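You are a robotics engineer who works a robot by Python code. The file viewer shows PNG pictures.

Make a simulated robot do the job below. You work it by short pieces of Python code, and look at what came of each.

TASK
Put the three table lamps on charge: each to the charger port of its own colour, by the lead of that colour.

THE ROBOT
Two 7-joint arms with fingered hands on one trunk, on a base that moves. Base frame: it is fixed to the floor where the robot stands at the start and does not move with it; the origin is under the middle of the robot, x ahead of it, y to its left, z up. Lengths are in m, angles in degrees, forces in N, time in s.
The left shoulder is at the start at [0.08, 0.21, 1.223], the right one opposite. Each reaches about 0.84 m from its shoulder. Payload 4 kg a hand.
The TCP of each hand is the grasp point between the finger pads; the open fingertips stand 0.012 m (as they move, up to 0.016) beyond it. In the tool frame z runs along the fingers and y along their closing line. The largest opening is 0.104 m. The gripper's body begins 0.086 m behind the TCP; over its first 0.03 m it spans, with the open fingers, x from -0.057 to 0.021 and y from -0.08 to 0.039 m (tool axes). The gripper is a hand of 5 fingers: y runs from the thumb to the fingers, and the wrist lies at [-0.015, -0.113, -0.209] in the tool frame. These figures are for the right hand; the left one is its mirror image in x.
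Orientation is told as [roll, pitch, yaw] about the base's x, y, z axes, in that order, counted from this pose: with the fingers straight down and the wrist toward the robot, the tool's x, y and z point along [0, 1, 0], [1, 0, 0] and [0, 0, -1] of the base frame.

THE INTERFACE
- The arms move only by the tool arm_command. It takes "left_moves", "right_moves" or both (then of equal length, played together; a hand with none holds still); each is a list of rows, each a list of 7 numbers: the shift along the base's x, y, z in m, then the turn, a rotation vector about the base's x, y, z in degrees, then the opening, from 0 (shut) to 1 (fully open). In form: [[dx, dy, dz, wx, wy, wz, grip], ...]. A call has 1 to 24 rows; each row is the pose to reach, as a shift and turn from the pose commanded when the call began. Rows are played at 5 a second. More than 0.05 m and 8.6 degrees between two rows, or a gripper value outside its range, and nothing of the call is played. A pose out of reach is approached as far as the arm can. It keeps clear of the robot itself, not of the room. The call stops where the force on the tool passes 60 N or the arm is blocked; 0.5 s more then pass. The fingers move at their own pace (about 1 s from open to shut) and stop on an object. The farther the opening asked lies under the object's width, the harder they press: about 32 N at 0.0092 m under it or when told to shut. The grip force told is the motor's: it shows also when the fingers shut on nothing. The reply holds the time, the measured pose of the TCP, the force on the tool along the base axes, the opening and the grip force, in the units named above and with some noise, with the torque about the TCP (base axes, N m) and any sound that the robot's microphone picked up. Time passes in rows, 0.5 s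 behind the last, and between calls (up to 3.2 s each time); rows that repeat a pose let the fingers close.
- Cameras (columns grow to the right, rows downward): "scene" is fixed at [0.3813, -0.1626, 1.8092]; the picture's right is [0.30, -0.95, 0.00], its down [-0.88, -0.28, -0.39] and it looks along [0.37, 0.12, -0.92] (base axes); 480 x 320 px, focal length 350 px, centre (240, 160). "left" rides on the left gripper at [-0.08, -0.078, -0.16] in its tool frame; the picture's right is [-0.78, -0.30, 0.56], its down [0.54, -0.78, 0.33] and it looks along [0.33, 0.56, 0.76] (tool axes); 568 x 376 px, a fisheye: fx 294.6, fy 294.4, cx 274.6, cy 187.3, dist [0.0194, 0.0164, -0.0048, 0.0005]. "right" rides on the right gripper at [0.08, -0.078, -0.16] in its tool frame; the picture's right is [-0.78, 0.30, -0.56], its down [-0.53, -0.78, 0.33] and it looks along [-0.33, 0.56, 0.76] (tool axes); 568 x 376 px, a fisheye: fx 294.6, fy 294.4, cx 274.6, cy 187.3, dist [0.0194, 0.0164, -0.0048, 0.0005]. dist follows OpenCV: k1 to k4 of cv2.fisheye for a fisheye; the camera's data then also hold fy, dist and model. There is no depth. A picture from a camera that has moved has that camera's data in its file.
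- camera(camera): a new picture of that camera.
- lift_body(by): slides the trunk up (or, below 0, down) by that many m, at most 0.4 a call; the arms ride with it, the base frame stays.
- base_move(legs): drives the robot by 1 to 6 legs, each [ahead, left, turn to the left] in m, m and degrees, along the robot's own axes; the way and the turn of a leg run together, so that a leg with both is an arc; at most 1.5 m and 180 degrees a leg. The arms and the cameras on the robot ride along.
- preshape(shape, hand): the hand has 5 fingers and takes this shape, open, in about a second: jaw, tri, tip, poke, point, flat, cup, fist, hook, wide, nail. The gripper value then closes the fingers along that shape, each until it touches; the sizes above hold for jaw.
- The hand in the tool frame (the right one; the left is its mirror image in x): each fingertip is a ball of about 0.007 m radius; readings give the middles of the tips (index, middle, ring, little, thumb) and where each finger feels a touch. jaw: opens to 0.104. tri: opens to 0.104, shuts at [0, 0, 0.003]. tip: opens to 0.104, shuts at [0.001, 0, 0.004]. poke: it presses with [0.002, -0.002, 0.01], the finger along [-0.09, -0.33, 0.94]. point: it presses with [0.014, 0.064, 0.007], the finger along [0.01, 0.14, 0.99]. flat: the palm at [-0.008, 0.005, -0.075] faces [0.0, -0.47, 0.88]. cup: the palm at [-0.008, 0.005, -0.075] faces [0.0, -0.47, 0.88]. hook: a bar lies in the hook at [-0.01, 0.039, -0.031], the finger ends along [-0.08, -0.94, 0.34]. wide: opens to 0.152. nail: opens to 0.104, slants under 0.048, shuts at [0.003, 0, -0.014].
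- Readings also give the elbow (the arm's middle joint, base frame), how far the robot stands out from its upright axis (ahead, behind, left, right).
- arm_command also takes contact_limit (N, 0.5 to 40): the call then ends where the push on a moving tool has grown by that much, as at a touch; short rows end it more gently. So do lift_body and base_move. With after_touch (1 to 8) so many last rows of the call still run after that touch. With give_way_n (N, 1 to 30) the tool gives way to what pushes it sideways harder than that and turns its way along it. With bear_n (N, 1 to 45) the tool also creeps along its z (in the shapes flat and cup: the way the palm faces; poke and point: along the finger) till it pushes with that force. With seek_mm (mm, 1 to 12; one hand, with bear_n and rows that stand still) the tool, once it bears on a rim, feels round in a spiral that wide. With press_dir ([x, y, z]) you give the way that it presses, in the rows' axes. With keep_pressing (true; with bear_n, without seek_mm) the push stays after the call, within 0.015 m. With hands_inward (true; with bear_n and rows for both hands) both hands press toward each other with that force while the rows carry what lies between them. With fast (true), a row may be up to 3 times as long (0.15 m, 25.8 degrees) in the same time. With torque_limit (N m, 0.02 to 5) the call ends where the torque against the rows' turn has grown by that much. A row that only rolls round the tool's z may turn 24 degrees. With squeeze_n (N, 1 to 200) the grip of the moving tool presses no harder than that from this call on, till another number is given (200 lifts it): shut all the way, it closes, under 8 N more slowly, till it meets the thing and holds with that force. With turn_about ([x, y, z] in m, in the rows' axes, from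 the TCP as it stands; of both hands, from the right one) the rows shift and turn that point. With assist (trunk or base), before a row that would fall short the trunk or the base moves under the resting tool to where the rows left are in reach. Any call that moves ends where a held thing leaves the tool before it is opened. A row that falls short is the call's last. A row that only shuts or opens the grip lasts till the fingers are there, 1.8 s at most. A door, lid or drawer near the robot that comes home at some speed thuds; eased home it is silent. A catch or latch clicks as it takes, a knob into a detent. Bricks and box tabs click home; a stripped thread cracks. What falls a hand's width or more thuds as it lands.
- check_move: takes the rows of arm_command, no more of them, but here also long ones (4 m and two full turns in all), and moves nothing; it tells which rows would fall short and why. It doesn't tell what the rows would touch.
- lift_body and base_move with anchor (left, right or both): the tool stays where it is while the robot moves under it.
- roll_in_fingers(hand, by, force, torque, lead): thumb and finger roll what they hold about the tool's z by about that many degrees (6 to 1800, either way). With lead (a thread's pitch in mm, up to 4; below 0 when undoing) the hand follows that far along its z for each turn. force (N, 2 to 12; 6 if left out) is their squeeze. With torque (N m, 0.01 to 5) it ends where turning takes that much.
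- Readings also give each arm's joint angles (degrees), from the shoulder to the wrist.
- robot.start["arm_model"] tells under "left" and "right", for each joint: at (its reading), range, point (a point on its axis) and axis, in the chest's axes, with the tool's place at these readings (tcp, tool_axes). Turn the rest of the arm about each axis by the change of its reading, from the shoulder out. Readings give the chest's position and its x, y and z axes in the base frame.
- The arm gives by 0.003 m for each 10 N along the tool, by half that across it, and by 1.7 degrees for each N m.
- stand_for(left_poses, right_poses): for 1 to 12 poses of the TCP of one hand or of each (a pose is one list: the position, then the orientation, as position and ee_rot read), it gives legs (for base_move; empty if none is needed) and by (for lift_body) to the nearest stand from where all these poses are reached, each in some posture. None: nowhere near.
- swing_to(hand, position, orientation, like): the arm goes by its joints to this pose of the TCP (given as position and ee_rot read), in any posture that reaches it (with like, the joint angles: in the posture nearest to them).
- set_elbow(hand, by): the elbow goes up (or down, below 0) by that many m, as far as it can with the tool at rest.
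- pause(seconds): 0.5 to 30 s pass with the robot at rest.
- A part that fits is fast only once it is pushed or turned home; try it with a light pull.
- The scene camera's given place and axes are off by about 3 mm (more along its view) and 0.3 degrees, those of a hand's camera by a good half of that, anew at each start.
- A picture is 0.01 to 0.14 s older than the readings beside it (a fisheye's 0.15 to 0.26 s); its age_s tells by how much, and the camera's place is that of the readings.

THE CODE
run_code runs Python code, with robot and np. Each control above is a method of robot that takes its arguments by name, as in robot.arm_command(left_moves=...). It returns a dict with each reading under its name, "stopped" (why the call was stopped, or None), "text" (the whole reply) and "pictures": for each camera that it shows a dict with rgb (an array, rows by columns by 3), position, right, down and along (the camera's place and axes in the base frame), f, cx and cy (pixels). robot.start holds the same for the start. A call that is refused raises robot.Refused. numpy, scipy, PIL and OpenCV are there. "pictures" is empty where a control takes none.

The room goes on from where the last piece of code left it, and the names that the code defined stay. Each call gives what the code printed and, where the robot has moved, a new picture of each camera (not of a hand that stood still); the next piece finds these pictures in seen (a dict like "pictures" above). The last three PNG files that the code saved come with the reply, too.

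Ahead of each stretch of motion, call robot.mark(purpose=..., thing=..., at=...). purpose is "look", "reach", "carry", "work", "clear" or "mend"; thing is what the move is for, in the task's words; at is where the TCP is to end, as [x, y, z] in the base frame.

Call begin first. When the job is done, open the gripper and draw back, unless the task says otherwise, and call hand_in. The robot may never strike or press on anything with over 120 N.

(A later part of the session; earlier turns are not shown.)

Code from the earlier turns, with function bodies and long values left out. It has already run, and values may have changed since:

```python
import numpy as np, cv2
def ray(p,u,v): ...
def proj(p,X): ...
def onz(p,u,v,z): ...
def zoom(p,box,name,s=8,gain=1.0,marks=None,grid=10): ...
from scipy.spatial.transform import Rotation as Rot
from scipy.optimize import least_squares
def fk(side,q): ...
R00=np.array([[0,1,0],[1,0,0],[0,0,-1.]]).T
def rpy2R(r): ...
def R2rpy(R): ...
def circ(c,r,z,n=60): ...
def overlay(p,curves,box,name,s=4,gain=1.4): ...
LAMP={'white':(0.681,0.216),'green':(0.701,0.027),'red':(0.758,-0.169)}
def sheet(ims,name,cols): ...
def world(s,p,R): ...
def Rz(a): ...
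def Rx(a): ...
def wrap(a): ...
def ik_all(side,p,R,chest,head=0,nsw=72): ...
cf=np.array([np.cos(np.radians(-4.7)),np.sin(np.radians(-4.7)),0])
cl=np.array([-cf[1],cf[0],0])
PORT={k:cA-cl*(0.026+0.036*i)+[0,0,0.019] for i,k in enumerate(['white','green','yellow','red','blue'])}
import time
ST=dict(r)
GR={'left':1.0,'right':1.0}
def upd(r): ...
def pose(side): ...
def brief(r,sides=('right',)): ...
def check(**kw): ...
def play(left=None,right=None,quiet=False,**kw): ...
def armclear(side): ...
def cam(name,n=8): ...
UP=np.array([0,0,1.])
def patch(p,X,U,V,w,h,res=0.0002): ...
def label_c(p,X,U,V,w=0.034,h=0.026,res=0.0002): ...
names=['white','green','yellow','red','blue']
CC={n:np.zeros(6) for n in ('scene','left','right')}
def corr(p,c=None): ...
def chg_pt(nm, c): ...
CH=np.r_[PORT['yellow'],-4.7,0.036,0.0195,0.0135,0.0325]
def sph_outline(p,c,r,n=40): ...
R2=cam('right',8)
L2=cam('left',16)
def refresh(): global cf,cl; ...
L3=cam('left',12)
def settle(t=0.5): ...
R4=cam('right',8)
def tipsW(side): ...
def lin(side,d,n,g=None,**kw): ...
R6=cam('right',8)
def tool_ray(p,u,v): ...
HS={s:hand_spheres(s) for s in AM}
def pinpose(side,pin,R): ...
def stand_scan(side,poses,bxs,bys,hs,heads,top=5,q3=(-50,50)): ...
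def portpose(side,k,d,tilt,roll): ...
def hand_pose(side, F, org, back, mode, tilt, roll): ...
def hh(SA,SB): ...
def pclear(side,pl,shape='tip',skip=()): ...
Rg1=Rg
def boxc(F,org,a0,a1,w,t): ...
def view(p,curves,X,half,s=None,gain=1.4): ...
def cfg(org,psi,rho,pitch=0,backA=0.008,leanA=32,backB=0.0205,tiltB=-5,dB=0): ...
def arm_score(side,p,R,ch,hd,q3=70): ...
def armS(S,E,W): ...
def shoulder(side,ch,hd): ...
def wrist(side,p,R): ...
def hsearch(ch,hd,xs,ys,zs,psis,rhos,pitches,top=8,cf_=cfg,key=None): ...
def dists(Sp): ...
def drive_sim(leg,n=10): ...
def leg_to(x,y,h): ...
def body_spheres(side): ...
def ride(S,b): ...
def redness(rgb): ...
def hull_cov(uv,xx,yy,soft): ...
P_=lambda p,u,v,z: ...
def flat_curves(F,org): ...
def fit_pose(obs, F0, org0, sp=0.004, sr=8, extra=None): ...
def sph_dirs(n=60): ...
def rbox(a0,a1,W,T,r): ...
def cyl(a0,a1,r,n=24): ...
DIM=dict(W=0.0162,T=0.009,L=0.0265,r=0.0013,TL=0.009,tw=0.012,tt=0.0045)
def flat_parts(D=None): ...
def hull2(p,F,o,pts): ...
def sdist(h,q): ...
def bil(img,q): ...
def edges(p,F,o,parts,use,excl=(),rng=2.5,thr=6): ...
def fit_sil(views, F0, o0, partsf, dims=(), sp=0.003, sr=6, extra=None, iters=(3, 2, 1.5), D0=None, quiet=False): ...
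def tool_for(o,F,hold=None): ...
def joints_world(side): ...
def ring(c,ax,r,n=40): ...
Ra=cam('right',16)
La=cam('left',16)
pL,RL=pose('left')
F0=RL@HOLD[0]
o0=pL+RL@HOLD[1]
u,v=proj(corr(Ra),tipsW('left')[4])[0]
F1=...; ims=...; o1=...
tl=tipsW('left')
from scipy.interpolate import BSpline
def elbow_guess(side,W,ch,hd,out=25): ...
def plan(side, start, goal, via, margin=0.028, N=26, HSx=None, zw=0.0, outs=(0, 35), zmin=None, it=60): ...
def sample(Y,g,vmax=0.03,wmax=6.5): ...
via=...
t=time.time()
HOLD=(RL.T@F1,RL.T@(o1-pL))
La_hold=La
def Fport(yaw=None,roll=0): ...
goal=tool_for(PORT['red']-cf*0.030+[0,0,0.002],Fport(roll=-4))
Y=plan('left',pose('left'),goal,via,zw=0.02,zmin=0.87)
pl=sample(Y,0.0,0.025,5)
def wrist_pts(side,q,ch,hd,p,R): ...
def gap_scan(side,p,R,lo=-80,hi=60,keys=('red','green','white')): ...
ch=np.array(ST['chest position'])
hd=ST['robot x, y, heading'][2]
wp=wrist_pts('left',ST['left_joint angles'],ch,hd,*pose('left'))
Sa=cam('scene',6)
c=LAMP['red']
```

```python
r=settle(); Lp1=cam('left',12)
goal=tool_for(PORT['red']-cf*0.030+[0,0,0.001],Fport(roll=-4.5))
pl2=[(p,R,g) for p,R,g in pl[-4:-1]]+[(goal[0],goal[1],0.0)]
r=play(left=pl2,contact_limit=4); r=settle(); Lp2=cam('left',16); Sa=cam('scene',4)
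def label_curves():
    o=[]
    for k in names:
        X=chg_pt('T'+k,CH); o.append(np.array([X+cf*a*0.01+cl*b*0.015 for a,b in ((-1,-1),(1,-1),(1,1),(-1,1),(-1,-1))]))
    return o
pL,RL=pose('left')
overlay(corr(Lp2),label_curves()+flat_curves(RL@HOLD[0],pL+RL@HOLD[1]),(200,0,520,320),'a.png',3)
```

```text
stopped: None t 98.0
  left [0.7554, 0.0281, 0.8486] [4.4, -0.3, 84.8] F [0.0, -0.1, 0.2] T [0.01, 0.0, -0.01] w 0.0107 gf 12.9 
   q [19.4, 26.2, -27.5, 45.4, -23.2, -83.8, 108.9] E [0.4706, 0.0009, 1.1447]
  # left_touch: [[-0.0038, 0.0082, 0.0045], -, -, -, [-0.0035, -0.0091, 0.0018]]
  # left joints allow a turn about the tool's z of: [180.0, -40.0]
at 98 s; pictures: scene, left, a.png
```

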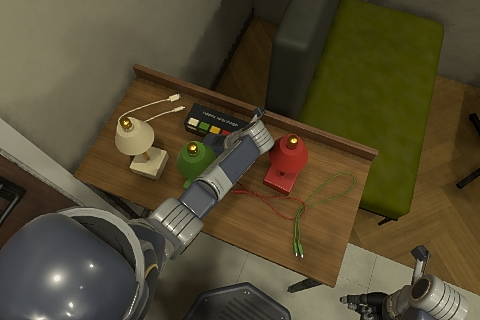

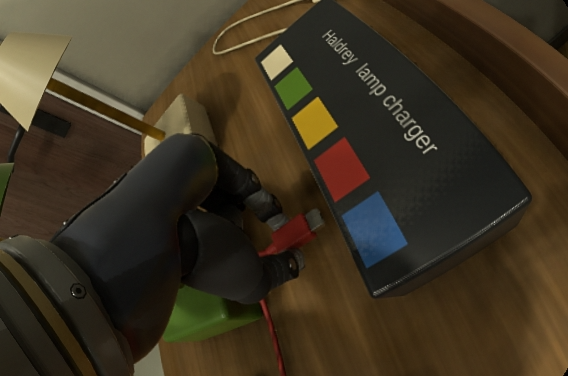

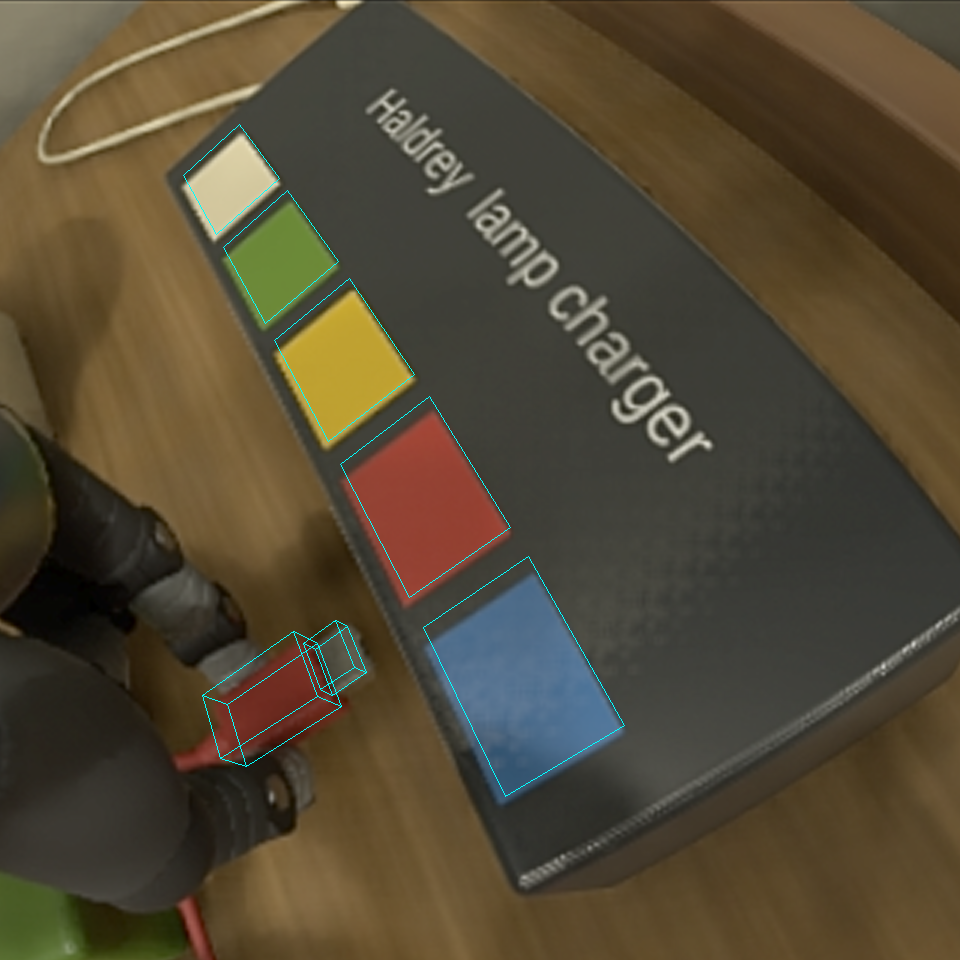

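```python
def quad(p,X,U,V,hw,hh_,res=0.0001):
    # rectangle edges -> 4 corners (pixels), order (-U,-V),(U,-V),(U,V),(-U,V)
    pc=corr(p); X=np.array(X,float)
    uv,_=label_c(pc,X,U,V,2*hw+0.005,2*hh_+0.006); o,d=ray(pc,*uv); n=np.cross(U,V); X=o+d*((X-o)@n)/(d@n)
    lines=[]
    for ax,sg in ((V,-1),(U,1),(V,1),(U,-1)):
        ot=U if ax is V else V; h,ho=(hh_,hw) if ax is V else (hw,hh_)
        s=np.linspace(-ho*0.75,ho*0.75,15); t=np.arange(-0.0025,0.00251,res)
        Pp=X+s[:,None,None]*ot+(h+t)[None,:,None]*ax*sg; q=proj(pc,Pp.reshape(-1,3)).reshape(len(s),len(t),2)
        x0,y0=np.maximum(np.int32(q.reshape(-1,2).min(0))-6,0); S=bil(p['rgb'][y0:y0+120,x0:x0+120].astype(float),q-[x0,y0])
        a,b=S[:,:4].mean(1),S[:,-4:].mean(1); al=np.einsum('ijk,ik->ij',S-b[:,None],a-b)/((a-b)**2).sum(1)[:,None]
        e=h+t[0]+(np.clip(al,0,1).sum(1)-0.5)*res; lines.append(np.polyfit(s,e*sg,1))
    out=[]
    for iv,iu in ((0,3),(0,1),(2,1),(2,3)):
        (a,b),(c,d_)=lines[iv],lines[iu]; u=(c*b+d_)/(1-a*c); v=a*u+b; out.append(proj(pc,X+U*u+V*v)[0])
    return np.array(out)
def port_c(p,X):
    pc=corr(p); X=np.array(X,float)
    for it in range(3):
        im,O=patch(pc,X,-cl,-UP,0.022,0.013,0.0001); g=im.mean(2); g-=g.mean()
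        jj,ii=np.mgrid[-45:46,-80:81]; d=np.maximum(np.abs(ii)-69,np.abs(jj)-32); T=np.exp(-(d/9.)**2)-0.6/(1+np.exp((d+12)/4.)); T-=T.mean()
        c=cv2.matchTemplate(g.astype(np.float32),T.astype(np.float32),cv2.TM_CCOEFF_NORMED); j,i=np.unravel_index(c.argmax(),c.shape); X=O-cl*(i+80)*0.0001-UP*(j+45)*0.0001
    return proj(pc,X)[0],c.max()
OB2=[]
SG4=((-1,-1),(1,-1),(1,1),(-1,1))
def add_charger(p,tops=(),fronts=(),ports=(),off=np.zeros(3)):
    o=[]
    for k in tops:
        for s,uv in zip(SG4,quad(p,chg_pt('T'+k,CH)+off,-cl,-cf,0.015,0.01)): o.append((p,('T',k,s),uv))
    for k in fronts:
        for s,uv in zip(SG4,quad(p,chg_pt('F'+k,CH)+off,-cl,-UP,0.015,0.007)): o.append((p,('F',k,s),uv))
    for k in ports:
        uv,c=port_c(p,chg_pt('P'+k,CH)+off); o.append((p,('P',k,(0,0)),uv))
    return o
def loc(nm,g):
    # g: pitch, front dz, top dx, top dz, hw, top hd, front hh ; local axes (ahead,left,up) from the yellow port
    y=-(names.index(nm[1])-2)*g[0]-nm[2][0]*g[4]
    return np.array({'P':[0,y,0],'F':[0,y,g[1]-nm[2][1]*g[6]],'T':[g[2]-nm[2][1]*g[5],y,g[3]]}[nm[0]])
GEO=np.array([0.036,0.0202,0.0151,0.0324,0.015,0.01,0.007])
yrb=['yellow','red','blue']
OB2+=add_charger(Rg1,yrb,['red','blue'],yrb)+add_charger(R4,yrb,yrb,yrb)+add_charger(R2,yrb,yrb,yrb)+add_charger(R6,yrb,yrb,yrb)+add_charger(L3,['white'],['white','green'],['white','green','yellow'])+add_charger(Lp1,['white','green','yellow','blue'])+add_charger(Lp2,names[:4])
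def bundle2(obs,spp=0.0008,srp=0.15):
    pics=[]
    for o in obs:
        if not any(o[0] is q for q in pics): pics.append(o[0])
    grp=[[o for o in obs if o[0] is q] for q in pics]; sg=np.r_[[0.0018]*3,[np.radians(0.18)]*3]; sp=np.r_[[spp]*3,[np.radians(srp)]*3]
    x0=np.r_[CC['left'],CC['right'],CH[:4],GEO,np.zeros(6*len(pics))]
    def f(x,raw=False):
        cs={'left':x[:6],'right':x[6:12]}; pp=x[23:].reshape(-1,6); e=[]
        for i,(q,g) in enumerate(zip(pics,grp)):
            X=np.array([loc(o[1],x[16:23]) for o in g])@Rz(x[15]).T+x[12:15]; e.append(proj(corr(q,cs[q['name']]+pp[i]),X)-np.array([o[2] for o in g]))
        if raw: return e
        return np.r_[np.concatenate(e).ravel()/0.3,x[:6]/sg,x[6:12]/sg,np.ravel(pp/sp),(x[16]-0.036)/0.0001]
    s=least_squares(f,x0,x_scale=0.001,loss='soft_l1',f_scale=2); x=s.x; sd=np.sqrt(np.diag(np.linalg.pinv(s.jac.T@s.jac)))
    print('L',x[:3]*1000,np.degrees(x[3:6]),'R',x[6:9]*1000,np.degrees(x[9:12]),'sd',sd[:3]*1000,sd[6:9]*1000); print('ch',x[12:16],sd[12:15]*1000,'geo',x[16:23]*1000,sd[16:23]*1000)
    for q,e,pp in zip(pics,f(x,True),x[23:].reshape(-1,6)): print(q['name'],'rms %.2f'%np.sqrt((e**2).mean()),(pp[:3]*1000).round(1),np.degrees(pp[3:]).round(2))
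    return x
xb=bundle2(OB2)
```

```text
L [ 0.5665 -0.4679 -0.1581] [-0.0223  0.0722 -0.0913] R [ 0.0133  0.0121 -0.5032] [0.0793 0.2163 0.0268] sd [1.1908 1.0764 1.1788] [1.1473 1.2086 1.1946]
ch [ 0.8104  0.0591  0.8448 -4.9502] [1.0118 0.9695 1.3222] geo [35.9716 20.0048 15.0277 32.2036 14.2995 10.5099  6.8631] [0.0858 0.1397 0.1751 0.193  0.0442 0.0461 0.0593]
right rms 0.10 [-0.5  0.2 -0.1] [ 0.   -0.04 -0.07]
right rms 0.12 [ 0.7  0.1 -0.5] [ 0.03  0.11 -0.03]
right rms 0.16 [ 0.2 -0.1 -0. ] [ 0.03  0.08 -0.03]
right rms 1.18 [-0.4 -0.2  0.5] [-0.01 -0.    0.17]
left rms 0.18 [0.1 0.1 0.1] [-0.05  0.03 -0.01]
left rms 0.20 [0.2 0.1 0.2] [-0.01  0.04 -0.02]
left rms 0.19 [-0.2 -0.3 -0.3] [ 0.04 -0.02 -0.04]
at 98 s; pictures: none, as the robot has not moved
```

```python
def adopt(x):
    global CH,GEO
    CC['left'],CC['right']=x[:6].copy(),x[6:12].copy(); GEO=x[16:23].copy(); CH=np.r_[x[12:16],GEO[:4]]; refresh()
adopt(xb)
def charger_in(p,obs,spp=0.003,srp=0.15):
    # charger placed in the frame of this picture's reported tool pose
    g=[o for o in obs if o[0] is p]; Xl=np.array([loc(o[1],GEO) for o in g]); uv=np.array([o[2] for o in g])
    def f(x):
        R=Rot.from_rotvec(x[3:],degrees=True).as_matrix()@Rz(CH[3]); return np.r_[(proj(corr(p),Xl@R.T+CH[:3]+x[:3]*1e-3)-uv).ravel()/0.3,x[:3]*1e-3/spp,x[3:5]/srp,x[5]/0.5]
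    s=least_squares(f,np.zeros(6),loss='soft_l1',f_scale=2); R=Rot.from_rotvec(s.x[3:],degrees=True).as_matrix()@Rz(CH[3]); sd=np.sqrt(np.diag(np.linalg.inv(s.jac.T@s.jac)))
    print('charger shift',s.x.round(2),'sd',sd.round(2)); return {k:R@loc(('P',k,(0,0)),GEO)+CH[:3]+s.x[:3]*1e-3 for k in names},R
Pn,Rch=charger_in(Lp2,OB2)
pH,RH=La_hold['tool']; u,v=proj(corr(Ra),pH+RH@[-0.004,-0.0148,0.003])[0]
Fa,oa,_,im1=fit_sil([(La_hold,('body','tip'),[(294,263,17)]),(Ra,('body','tip'),[(u,v,9)])],RH@HOLD[0],pH+RH@HOLD[1],flat_parts,iters=(2,1.5))
HOLD0=(RH.T@Fa,RH.T@(oa-pH)); print(HOLD0[1]*1000,HOLD0[0])
def refit_hold(p,H0,excl,parts=flat_parts,back=0.019,sp=0.0006,sr=(2,5,3),use=('body','tip')):
    pt,Rt=p['tool']; F0=Rt@H0[0]; o0=pt+Rt@H0[1]; pin0=o0-F0[:,0]*back
    ex=lambda F,o:np.r_[(o-F[:,0]*back-pin0)/sp,Rot.from_matrix(F0.T@F).as_rotvec(degrees=True)/sr]
    F,o,_,im=fit_sil([(p,use,excl)],F0,o0,parts,sp=0.01,sr=20,extra=ex,iters=(3,2,1.5)); return (Rt.T@F,Rt.T@(o-pt)),im
H2,im2=refit_hold(Lp2,HOLD0,[(294,263,17)]); print(H2[1]*1000,H2[0])
sheet(im1[:1]+im2,'a.png',2)
pt,Rt=Lp2['tool']
for H in (HOLD0,H2):
    F=Rt@H[0]; tip=pt+Rt@H[1]+F[:,0]*DIM['TL']; print('tip rel port (ahead,left,up)',(tip-Pn['red'])@Rch*1000,'axis',Rot.from_matrix(Rch.T@F@np.diag([1,-1,-1])).as_rotvec(degrees=True))
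```

```text
charger shift [-0.2  -0.2  -0.61 -0.02  0.02 -0.02] sd [0.1  0.32 0.3  0.12 0.14 0.07]
d [ 0.8 -0.2 -0.7  0.3 -0.6 -0.4] sd [0.1 0.1 0.2 1.5 0.7 0.7] {}
[-23.2718   1.4376   2.3908] [[-0.9976 -0.0028 -0.0693]
 [ 0.0084 -0.9967 -0.0802]
 [-0.0688 -0.0806  0.9944]]
d [ 0.8 -1.2 -1.5  0.7 -1.6 -1.2] sd [0.3 0.4 0.7 1.8 1.5 1. ] {}
[-24.3278   0.2865   3.8175] [[-0.9988 -0.0236 -0.0421]
 [ 0.0265 -0.9973 -0.0688]
 [-0.0403 -0.0699  0.9967]]
tip rel port (ahead,left,up) [-19.2723   1.9035   0.1583] axis [-4.1801  0.4182  0.3657]
tip rel port (ahead,left,up) [-18.3394   0.9316  -1.6174] axis [-3.5     2.0154  1.4631]
at 98 s; pictures: a.png
```

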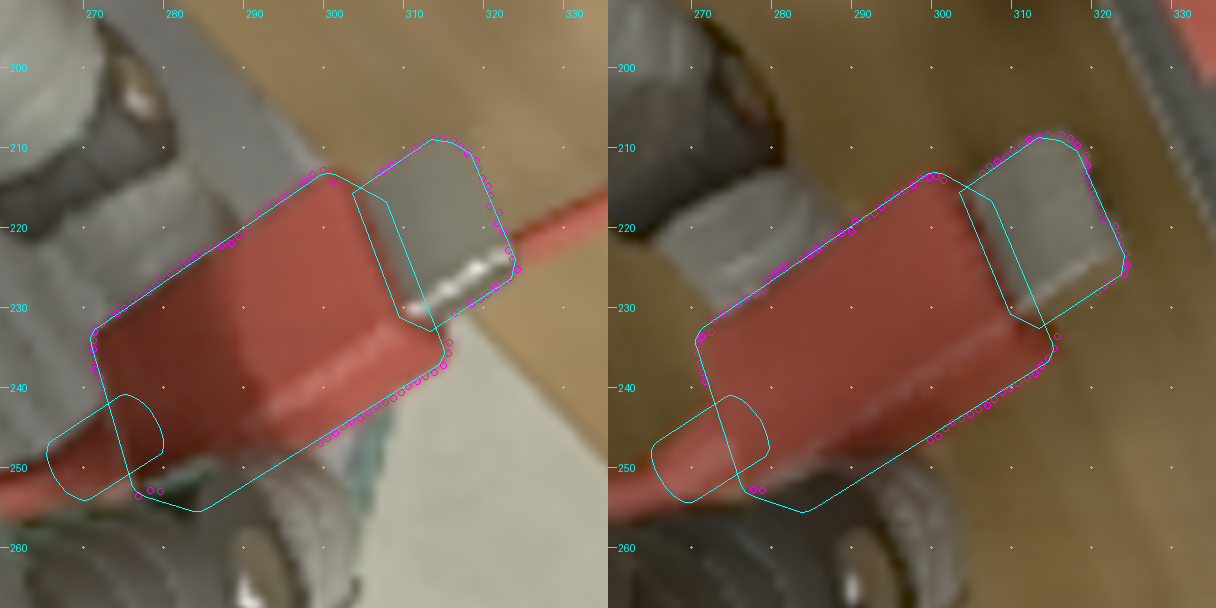

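```python
def mount(p):
    t,R=p['tool']; B=np.stack([p['right'],p['down'],p['along']],1); return R.T@(np.array(p['position'])-t),R.T@B
m0=mount(L2)
for n in ('L2','L3','Lg','Lc','La1','La2','La_hold','Lp1','Lp2'):
    m=mount(globals()[n]); print(n,m[0]*1000,Rot.from_matrix(m[1]@m0[1].T).as_rotvec(degrees=True).round(2))
m0=mount(R2)
for n in ('R2','R3','R4','R6','Rg1','Ra1','Ra'):
    m=mount(globals()[n]); print(n,m[0]*1000,Rot.from_matrix(m[1]@m0[1].T).as_rotvec(degrees=True).round(2))
for i in range(4):
    q=robot.camera(camera='left'); print(list(q.keys()),q['pictures']['left']['position'],q['pictures']['left']['along'])
```

```text
L2 [ -81.7     -77.7791 -159.8645] [ 0. -0. -0.]
L3 [ -80.529   -78.0618 -160.464 ] [ 0.03 -0.1  -0.09]
Lg [ -80.9321  -77.1637 -160.7656] [-0.07 -0.11 -0.15]
Lc [ -81.1688  -76.648  -160.0665] [ 0.01 -0.19  0.1 ]
La1 [ -80.0306  -76.3795 -159.4176] [ 0.04 -0.02  0.14]
La2 [ -80.6992  -77.0644 -159.1064] [-0.03 -0.11 -0.04]
La_hold [ -80.1687  -76.9328 -158.9732] [-0.03 -0.15 -0.05]
Lp1 [ -80.7237  -77.5573 -159.7046] [-0.07 -0.14 -0.03]
Lp2 [ -81.2288  -78.3796 -158.2491] [ 0.06 -0.14  0.05]
R2 [  80.7549  -77.6901 -159.8403] [ 0.  0. -0.]
R3 [  79.3042  -77.2731 -160.7452] [-0.02  0.03  0.1 ]
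R4 [  81.0211  -77.0246 -159.9223] [-0.14  0.01 -0.07]
R6 [  81.4362  -76.5384 -159.959 ] [-0.06  0.02  0.08]
Rg1 [  80.1713  -77.9236 -160.3632] [ 0.02 -0.   -0.01]
Ra1 [  80.113   -77.5694 -160.0442] [ 0.07  0.18 -0.06]
Ra [  82.1324  -76.8336 -160.1868] [0.04 0.02 0.01]
['stopped', 'text', 'taken', 'pictures'] [ 0.8414 -0.0594  0.9996] [-0.3393  0.5922 -0.7309]
['stopped', 'text', 'taken', 'pictures'] [ 0.8414 -0.0594  0.9996] [-0.3393  0.5922 -0.7309]
['stopped', 'text', 'taken', 'pictures'] [ 0.8414 -0.0594  0.9996] [-0.3393  0.5922 -0.7309]
['stopped', 'text', 'taken', 'pictures'] [ 0.8414 -0.0594  0.9996] [-0.3393  0.5922 -0.7309]
at 98 s; pictures: none, as the robot has not moved
```

```python
MNT={'left':[mount(globals()[n]) for n in ('L2','L3','Lg','Lc','La1','La2','La_hold','Lp1','Lp2')],'right':[mount(globals()[n]) for n in ('R2','R3','R4','R6','Rg1','Ra1','Ra')]}
MNT={s:(np.mean([m[0] for m in v],0),Rot.from_matrix([m[1] for m in v]).mean().as_matrix()) for s,v in MNT.items()}
def ctool(p):
    B=np.stack([p['right'],p['down'],p['along']],1); B=Rot.from_matrix(B).as_matrix(); m=MNT[p['name']]; R=B@m[1].T; return np.array(p['position'])-R@m[0],R
_cam2=cam
def cam(name,n=8):
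    p=_cam2(name,n)
    if name!='scene': p['read']=p['tool']; p['tool']=ctool(p)
    return p
for p in (La_hold,Lp2,Lp1): p['tool']=ctool(p)
pH,RH=La_hold['tool']; HOLD0=(RH.T@Fa,RH.T@(oa-pH))
H2,im2=refit_hold(Lp2,HOLD0,[(294,263,17)]); print(HOLD0[1]*1000,H2[1]*1000)
def rel(p,H,port,Rch,tl=None):
    pt,Rt=p['tool']; F=Rt@H[0]; tip=pt+Rt@H[1]+F[:,0]*(tl or DIM['TL']); e=(tip-port)@Rch
    print('tip rel port (ahead,left,up)',(e*1000).round(2),'axis',Rot.from_matrix(Rch.T@F@np.diag([1,-1,-1])).as_rotvec(degrees=True).round(1)); return e
for H in (HOLD0,H2): e=rel(Lp2,H,Pn['red'],Rch)
```

```text
d [ 0.2  0.1 -0.   1.3 -0.6 -1. ] sd [0.3 0.4 0.7 1.8 1.5 1. ] {}
[-23.8411   1.0043   1.7371] [-24.0126   1.1086   1.7408]
tip rel port (ahead,left,up) [-18.16   0.29  -0.79] axis [-4.3  0.4  0.3]
tip rel port (ahead,left,up) [-17.99   0.55  -0.9 ] axis [-3.   1.   1.3]
at 98 s; pictures: none, as the robot has not moved
```

```python
def measure_port(k,H,tops,n=10,tl=None):
    p=cam('left',n); ob=add_charger(p,tops); Pn,Rch=charger_in(p,ob); return p,rel(p,H,Pn[k],Rch,tl),Rch
robot.mark(purpose='work',thing='red lead, charger plug into the red port',at=list(tool_for(PORT['red'],Fport(roll=-4.5))[0]))
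d=Rch@np.array([0.014,-0.0004,0.00085])
r=lin('left',d,3,contact_limit=3); brief(r,('left',)); r=settle()
Lp3,e,Rch=measure_port('red',H2,names[:4])
```

```text
stopped: None t 99.5
  left [0.7697, 0.0251, 0.85] [4.5, -0.4, 84.9] F [0.1, -1.0, -0.3] T [-0.03, -0.02, 0.02] w 0.0107 gf 12.9 
   q [17.8, 29.2, -27.0, 41.4, -22.0, -83.0, 109.4] E [0.4866, -0.0014, 1.1513]
  # left_touch: [[-0.004, 0.0083, 0.0039], -, -, -, [-0.0028, -0.0091, 0.0027]]
  # left joints allow a turn about the tool's z of: [170.0, -30.0]
charger shift [ 0.03  2.39 -1.23  0.42  0.01  0.19] sd [0.14 0.59 0.52 0.2  0.14 0.09]
tip rel port (ahead,left,up) [-5.32 -1.89  1.65] axis [-3.3  1.1  1.1]
at 100 s; pictures: scene, left
```

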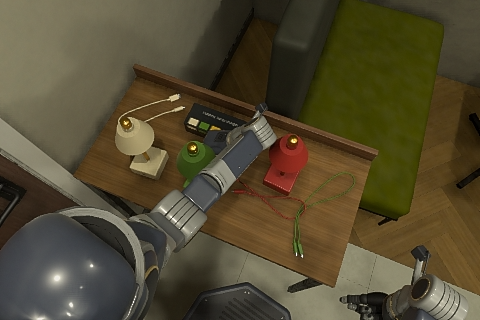

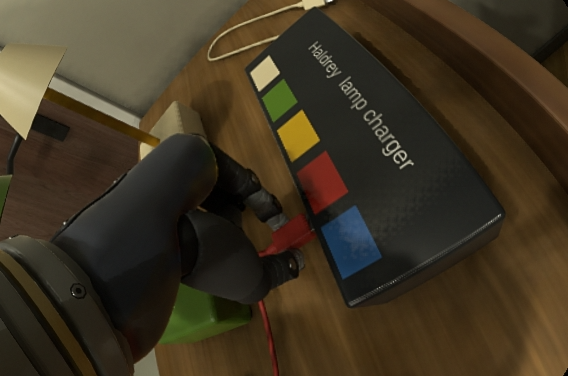

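```python
ob=add_charger(Lp3,names)
Xl=np.array([loc(o[1],GEO) for o in ob]); uv=np.array([o[2] for o in ob])
print((proj(corr(Lp3),Xl@Rz(CH[3]).T+CH[:3])-uv).reshape(5,8).round(1))
zoom(Lp3,(235,45,395,290),'a.png',5,1.3,marks=uv,grid=0)
Pn,Rch=charger_in(Lp3,ob); e=rel(Lp3,H2,Pn['red'],Rch)
ob2=add_charger(Lp2,names); Pn2,Rch2=charger_in(Lp2,ob2); rel(Lp2,H2,Pn2['red'],Rch2)
print(Lp3['position']-Lp2['position'],Lp3['read'][0]-Lp2['read'][0],d)
```

```text
[[ 0.4  0.6  0.5  0.9  0.6  0.9  0.5  0.7]
 [ 0.5  0.7  0.7  1.1  0.7  1.2  0.4  0.6]
 [ 0.4  0.7  0.9  1.5  0.2  2.1  0.6  0.6]
 [ 0.4  1.1  0.7  1.8 -3.1  4.1 -2.7  3.3]
 [ 0.5  1.   0.7  2.   0.7  1.8  0.5  1.1]]
charger shift [ 0.16  0.97  0.03  0.09 -0.    0.05] sd [0.1  0.2  0.2  0.11 0.14 0.05]
tip rel port (ahead,left,up) [-5.48 -0.51  0.18] axis [-3.   1.1  1.2]
charger shift [-0.2  -0.18 -0.65  0.04  0.02  0.  ] sd [0.09 0.19 0.19 0.1  0.14 0.05]
tip rel port (ahead,left,up) [-18.01   0.54  -0.83] axis [-3.1  1.   1.3]
Traceback (most recent call last):
  File "code81", line 8, in <module>
    print(Lp3['position']-Lp2['position'],Lp3['read'][0]-Lp2['read'][0],d)
                                                         ~~~^^^^^^^^
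KeyError: 'read'
at 100 s; pictures: a.png
```

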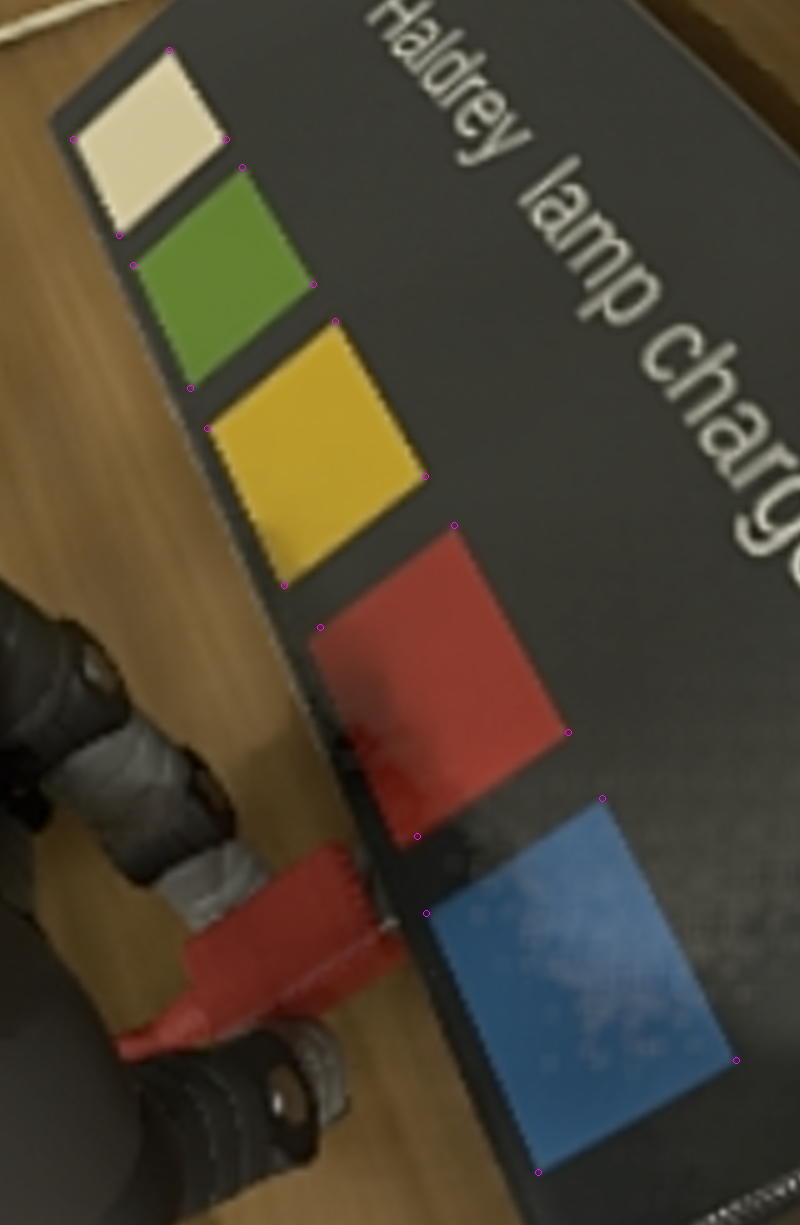

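```python
def push(side,dirv,dist,step,lim,lat=np.zeros(3)):
    n=int(np.ceil(dist/step)); rws=[[*map(float,lat+dirv*dist*(i+1)/n),0,0,0,GR[side]] for i in range(n)]
    p0=pose(side)[0]; r=upd(robot.arm_command(**{side+'_moves':rws},contact_limit=lim)); 
    print('moved along %.1f mm'%((pose(side)[0]-p0)@dirv*1000),'stop:',(r['stopped'] or '')[:60],'F',r[side+'_force'],[l for l in r['text'].split('\n') if 'heard' in l or side+'_touch' in l]); return r
def meanF(side,t=0.6):
    r=settle(t); f=np.array(r[side+'_mean force']); print('mean F (ahead,left,up)',(f@Rch).round(2),'T',r[side+'_torque'],r[side+'_width']); return f
r=push('left',Rch[:,0],0.010,0.0012,3,lat=Rch@[0,0.0005,-0.0002]); meanF('left')
Lp4,e,Rch=measure_port('red',H2,names)
zoom(Lp4,(255,190,345,280),'a.png',8,1.8)
```

```text
moved along 6.4 mm stop: stopped in row 9 (left hand): the force on the tool changed  F [-2.3, -0.4, 0.4] ['left_touch: [[-0.0037, 0.0072, 0.004], -, -, -, [-0.0029, -0.0089, 0.0029]]']
mean F (ahead,left,up) [-2.31 -0.28 -0.17] T [-0.05, 0.02, -0.01] 0.0106
charger shift [-0.52  0.52 -0.09 -0.01  0.01  0.01] sd [0.11 0.19 0.19 0.1  0.14 0.06]
tip rel port (ahead,left,up) [ 0.8   0.95 -0.94] axis [-3.   1.2  1.2]
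at 103 s; pictures: scene, left, a.png
```

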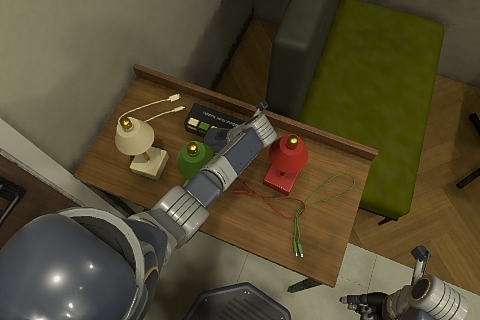

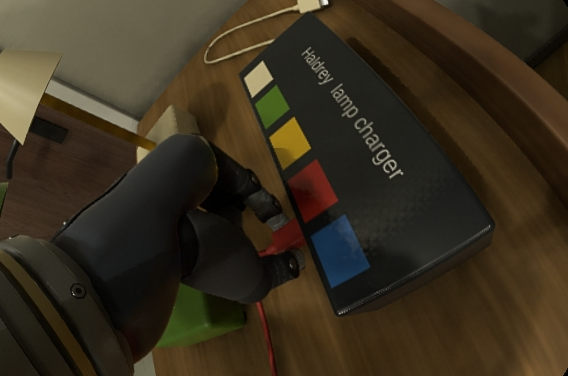

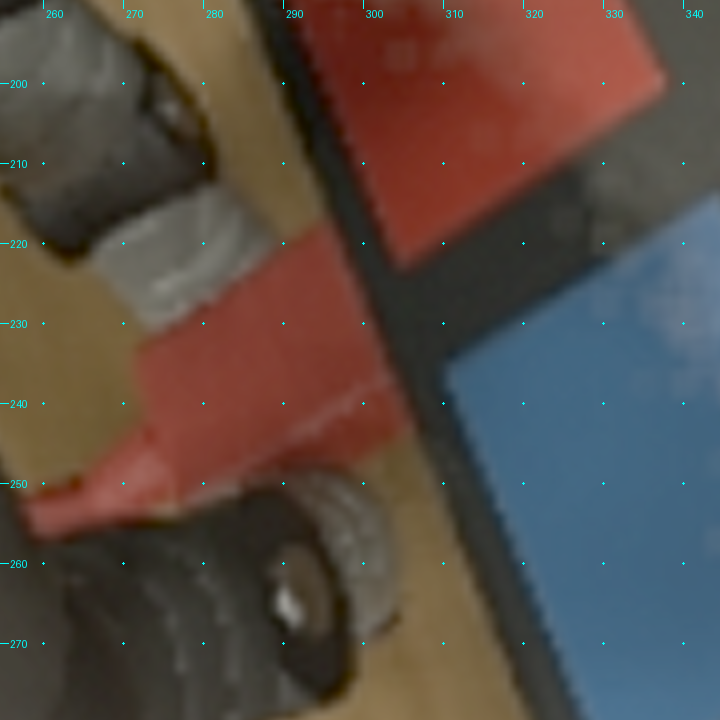

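```python
lat=Rch@[0,-0.0009,0.001]
r=upd(robot.arm_command(left_moves=[[*(lat*0.5-Rch[:,0]*0.0003),0,0,0,0],[*(lat-Rch[:,0]*0.0003),0,0,0,0]])); print(r['left_force'],r['left_position'])
r=push('left',Rch[:,0],0.005,0.001,3); meanF('left')
Lp5,e,Rch=measure_port('red',H2,names)
zoom(Lp5,(255,190,345,280),'a.png',8,1.8)
```

```text
[-1.2, 0.4, -1.1] [0.7765, 0.0261, 0.8502]
moved along -0.3 mm stop: stopped in row 4 (left hand): the force on the tool changed  F [-2.0, 0.2, -0.8] ['left_touch: [[-0.0043, 0.0081, 0.0043], -, -, -, [-0.004, -0.0088, 0.0027]]']
mean F (ahead,left,up) [-1.76  0.61 -0.67] T [0.02, 0.03, 0.03] 0.0117
charger shift [ 0.81 -0.08  0.49  0.1  -0.    0.1 ] sd [0.11 0.2  0.19 0.11 0.14 0.06]
tip rel port (ahead,left,up) [ 0.92 -0.27 -0.98] axis [-2.9  1.5  1.4]
at 105 s; pictures: scene, a.png
```

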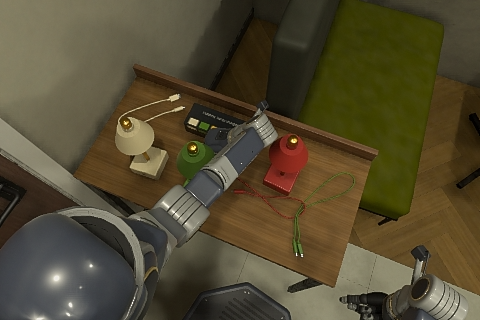

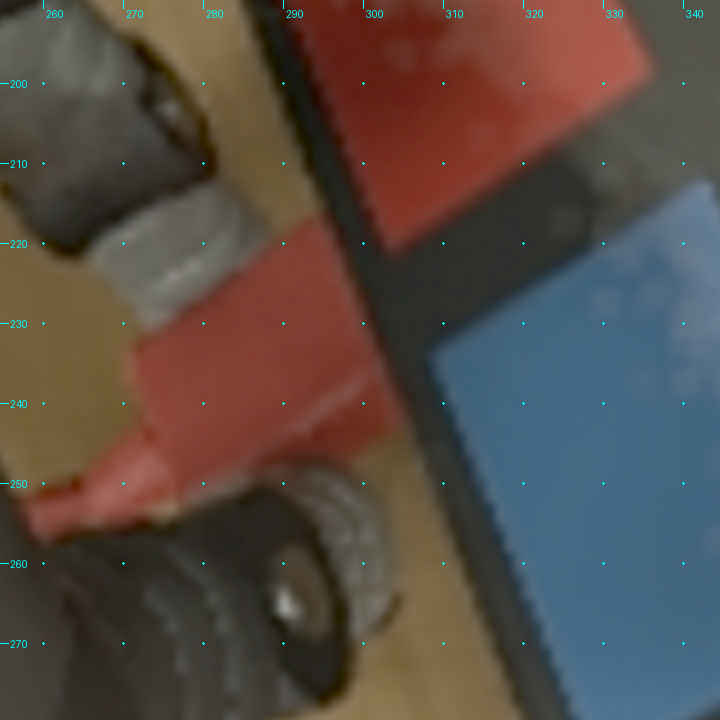

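```python
p0=pose('left')[0]
r=upd(robot.arm_command(left_moves=[[0,0,0,0,0,0,0.0]]*3,bear_n=9,seek_mm=3,press_dir=list(map(float,Rch[:,0])))); brief(r,('left',)); print((pose('left')[0]-p0)@Rch*1000)
meanF('left'); Lp6,e,Rch=measure_port('red',H2,names)
zoom(Lp6,(245,190,335,280),'a.png',8,1.8)
```

```text
stopped: stopped in row 3 (left hand): it sank and bears again, or is held from two sides; the commanded pose is now the measured one t 115.0
  left [0.7806, 0.0269, 0.8452] [5.3, 0.2, 83.8] F [-4.8, -1.9, 0.3] T [0.01, -0.01, -0.07] w 0.0094 gf 12.5 
   q [16.5, 32.4, -25.9, 35.9, -21.1, -80.5, 108.2] E [0.499, -0.0054, 1.1631]
  # left_mean force: [-4.87, 0.27, -0.15]
  # left_touch: [[-0.0008, 0.0067, 0.0037], -, -, -, [-0.002, -0.0102, 0.0027]]
  # right_mean force: [0.03, -0.14, 0.07]
  # left joints allow a turn about the tool's z of: [160.0, -20.0]
  # the left tool went since the first touch: [0.0046, 0.0018, -0.002]
  # stopped in row 3 (left hand): it sank and bears again, or is held from two sides; the commanded pose is now the measured one
[ 4.315   2.3678 -3.2038]
mean F (ahead,left,up) [-3.91 -1.85 -0.28] T [-0.04, 0.0, -0.06] 0.0094
charger shift [-0.6  -0.    0.16 -0.1   0.03  0.12] sd [0.12 0.22 0.21 0.11 0.14 0.07]
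tip rel port (ahead,left,up) [ 5.71  1.73 -3.99] axis [-3.4  2.2  0.2]
at 116 s; pictures: scene, left, a.png
```

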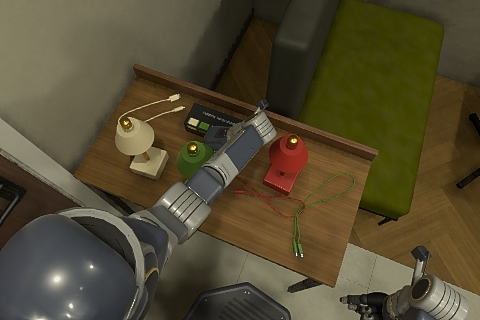

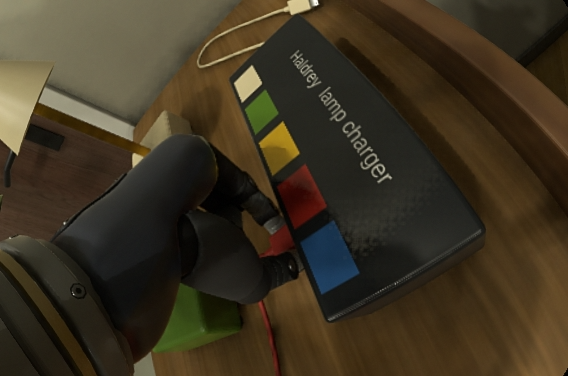

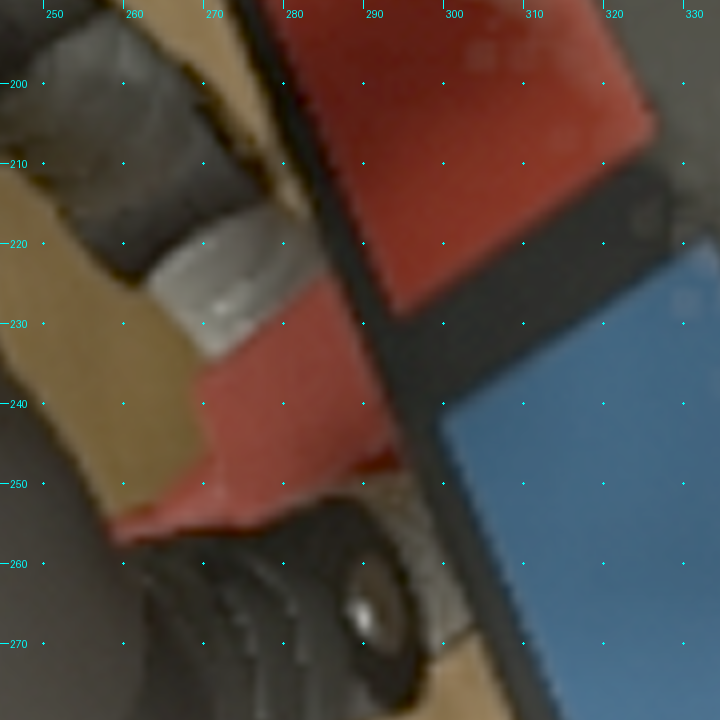

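```python
def in_ch(p,u,v,k,dz):
    ob=add_charger(p,names); Pn,Rc=charger_in(p,ob); return (onz(corr(p),u,v,Pn[k][2]+dz)-Pn[k])@Rc*1000
print(in_ch(Lp5,271.2,233.3,'red',0.0043),in_ch(Lp5,294,216.5,'red',0.0043))
print(in_ch(Lp6,268.8,237,'red',0.0043),in_ch(Lp6,285.5,224,'red',0.0043),in_ch(Lp6,276,255,'red',0.0043))
Sa=cam('scene',8); Ra=cam('right',8)
sheet([zoom(Sa,(185,100,265,160),None,8,1.8),zoom(Lp6,(245,205,315,275),None,9,2.4,grid=5)],'a.png',2)
```

```text
charger shift [ 0.81 -0.08  0.49  0.1  -0.    0.1 ] sd [0.11 0.2  0.19 0.11 0.14 0.06]
charger shift [ 0.81 -0.08  0.49  0.1  -0.    0.1 ] sd [0.11 0.2  0.19 0.11 0.14 0.06]
[-34.111    6.5214   4.2856] [-13.5612   7.2954   4.286 ]
charger shift [-0.6  -0.    0.16 -0.1   0.03  0.12] sd [0.12 0.22 0.21 0.11 0.14 0.07]
charger shift [-0.6  -0.    0.16 -0.1   0.03  0.12] sd [0.12 0.22 0.21 0.11 0.14 0.07]
charger shift [-0.6  -0.    0.16 -0.1   0.03  0.12] sd [0.12 0.22 0.21 0.11 0.14 0.07]
[-30.1496   6.5581   4.3001] [-14.7522   7.1654   4.3073] [-29.6691  -7.3614   4.2747]
at 116 s; pictures: a.png
```

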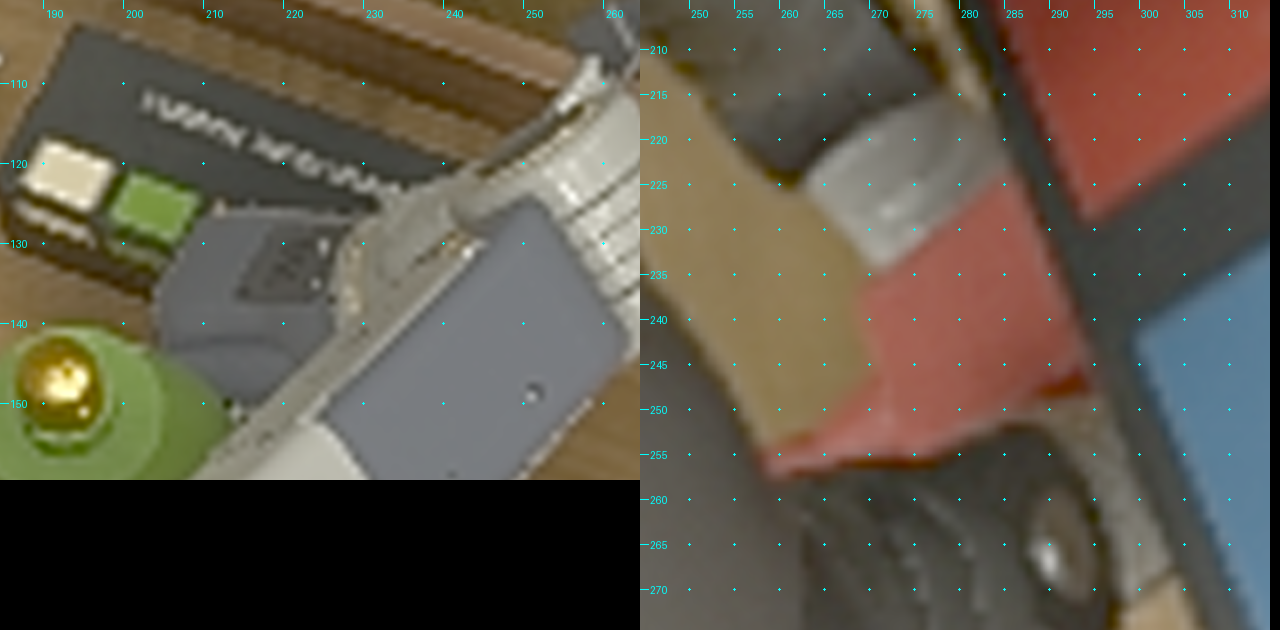

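```python
r=push('left',Rch[:,0],0.009,0.001,8,lat=Rch@[0,-0.0006,0.0005]); meanF('left')
Lp7,e,Rch=measure_port('red',H2,names)
zoom(Lp7,(245,205,315,275),'a.png',10,2.4,grid=5)
```

```text
moved along 5.7 mm stop:  F [-9.9, -1.9, -0.4] ['left_touch: [[-0.0016, 0.0071, 0.0036], -, -, -, [-0.0002, -0.01, 0.0037]]']
mean F (ahead,left,up) [-8.39 -1.78  0.47] T [-0.02, 0.01, -0.02] 0.0093
charger shift [ 2.99 -1.32 -0.29  0.   -0.02  1.16] sd [0.12 0.19 0.18 0.1  0.14 0.06]
tip rel port (ahead,left,up) [ 8.66  1.93 -4.53] axis [-3.5  2.4 -0.6]
at 118 s; pictures: scene, left, a.png
```

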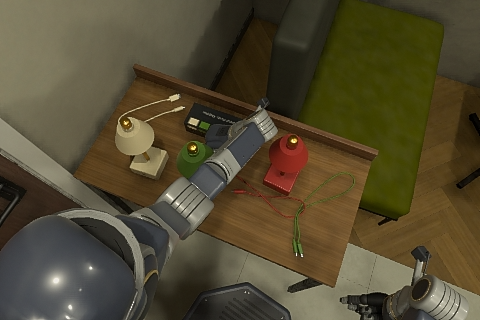

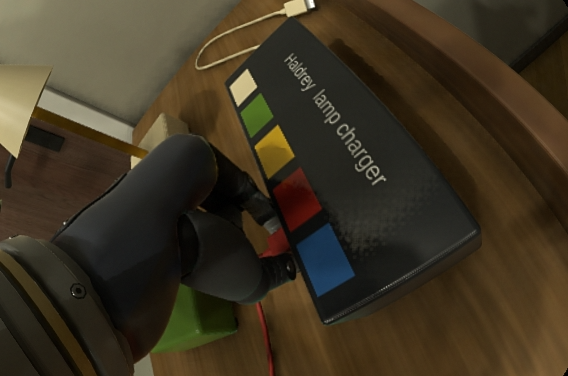

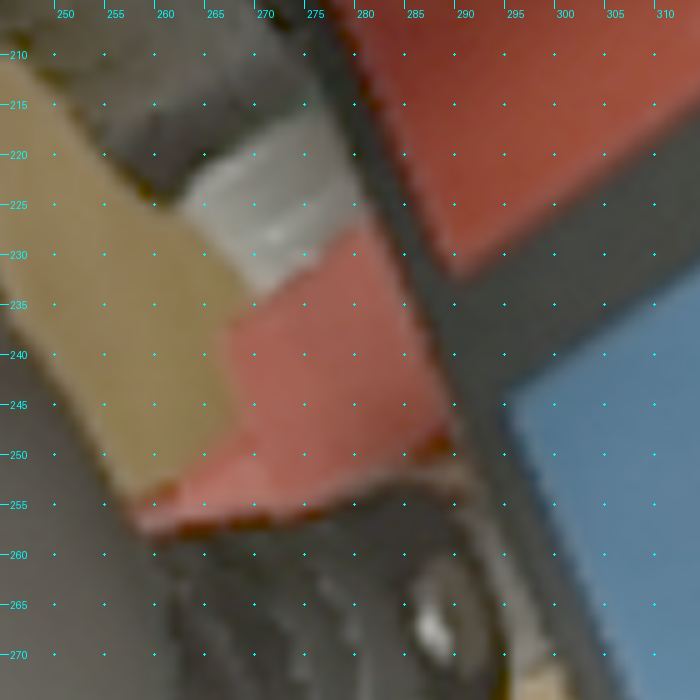

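```python
r=lin('left',Rch@[-0.004,-0.001,0.001],3); meanF('left'); print(r['left_touch'] if 'left_touch' in r else '')
Lp8,e,Rch=measure_port('red',H2,names)
sheet([zoom(p,(248,205,308,265),None,9,2.4,grid=5) for p in (Lp5,Lp7,Lp8)],'a.png',3)
```

```text
mean F (ahead,left,up) [-4.31 -0.26 -0.41] T [0.01, -0.01, 0.03] 0.0101
[[-0.0009, 0.0067, 0.0043], None, None, None, [-0.001, -0.0099, 0.0026]]
charger shift [ 3.63 -0.43  0.38  0.03 -0.03  1.11] sd [0.12 0.2  0.19 0.1  0.14 0.06]
tip rel port (ahead,left,up) [ 7.67  0.61 -3.44] axis [-3.6  2.2 -0.7]
at 120 s; pictures: scene, a.png
```

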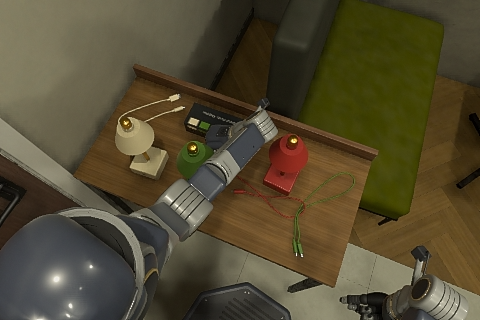

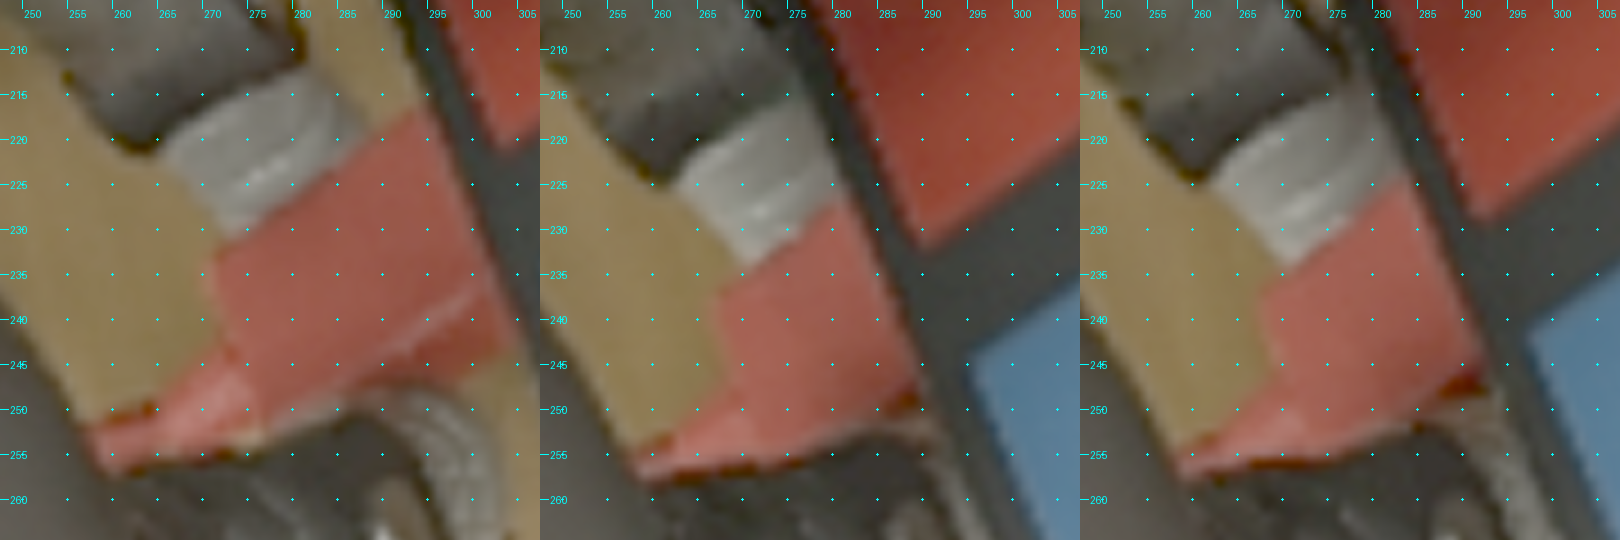

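```python
r=push('left',-Rch[:,0],0.006,0.001,6.5); meanF('left')
Lp9,e,Rch=measure_port('red',H2,names)
sheet([zoom(p,(248,200,313,265),None,9,2.4,grid=5) for p in (Lp8,Lp9)],'a.png',3)
```

```text
moved along 1.1 mm stop:  F [5.0, -1.1, -0.9] ['left_touch: [[-0.0016, 0.0073, 0.0039], -, -, -, [-0.002, -0.0098, 0.0034]]']
mean F (ahead,left,up) [ 4.78 -1.66 -0.61] T [-0.02, 0.01, -0.02] 0.0112
charger shift [ 2.78  0.43  0.26 -0.06  0.    1.23] sd [0.12 0.23 0.22 0.11 0.14 0.07]
tip rel port (ahead,left,up) [ 5.56  1.19 -1.21] axis [-3.4  1.8 -1.1]
at 122 s; pictures: scene, a.png
```

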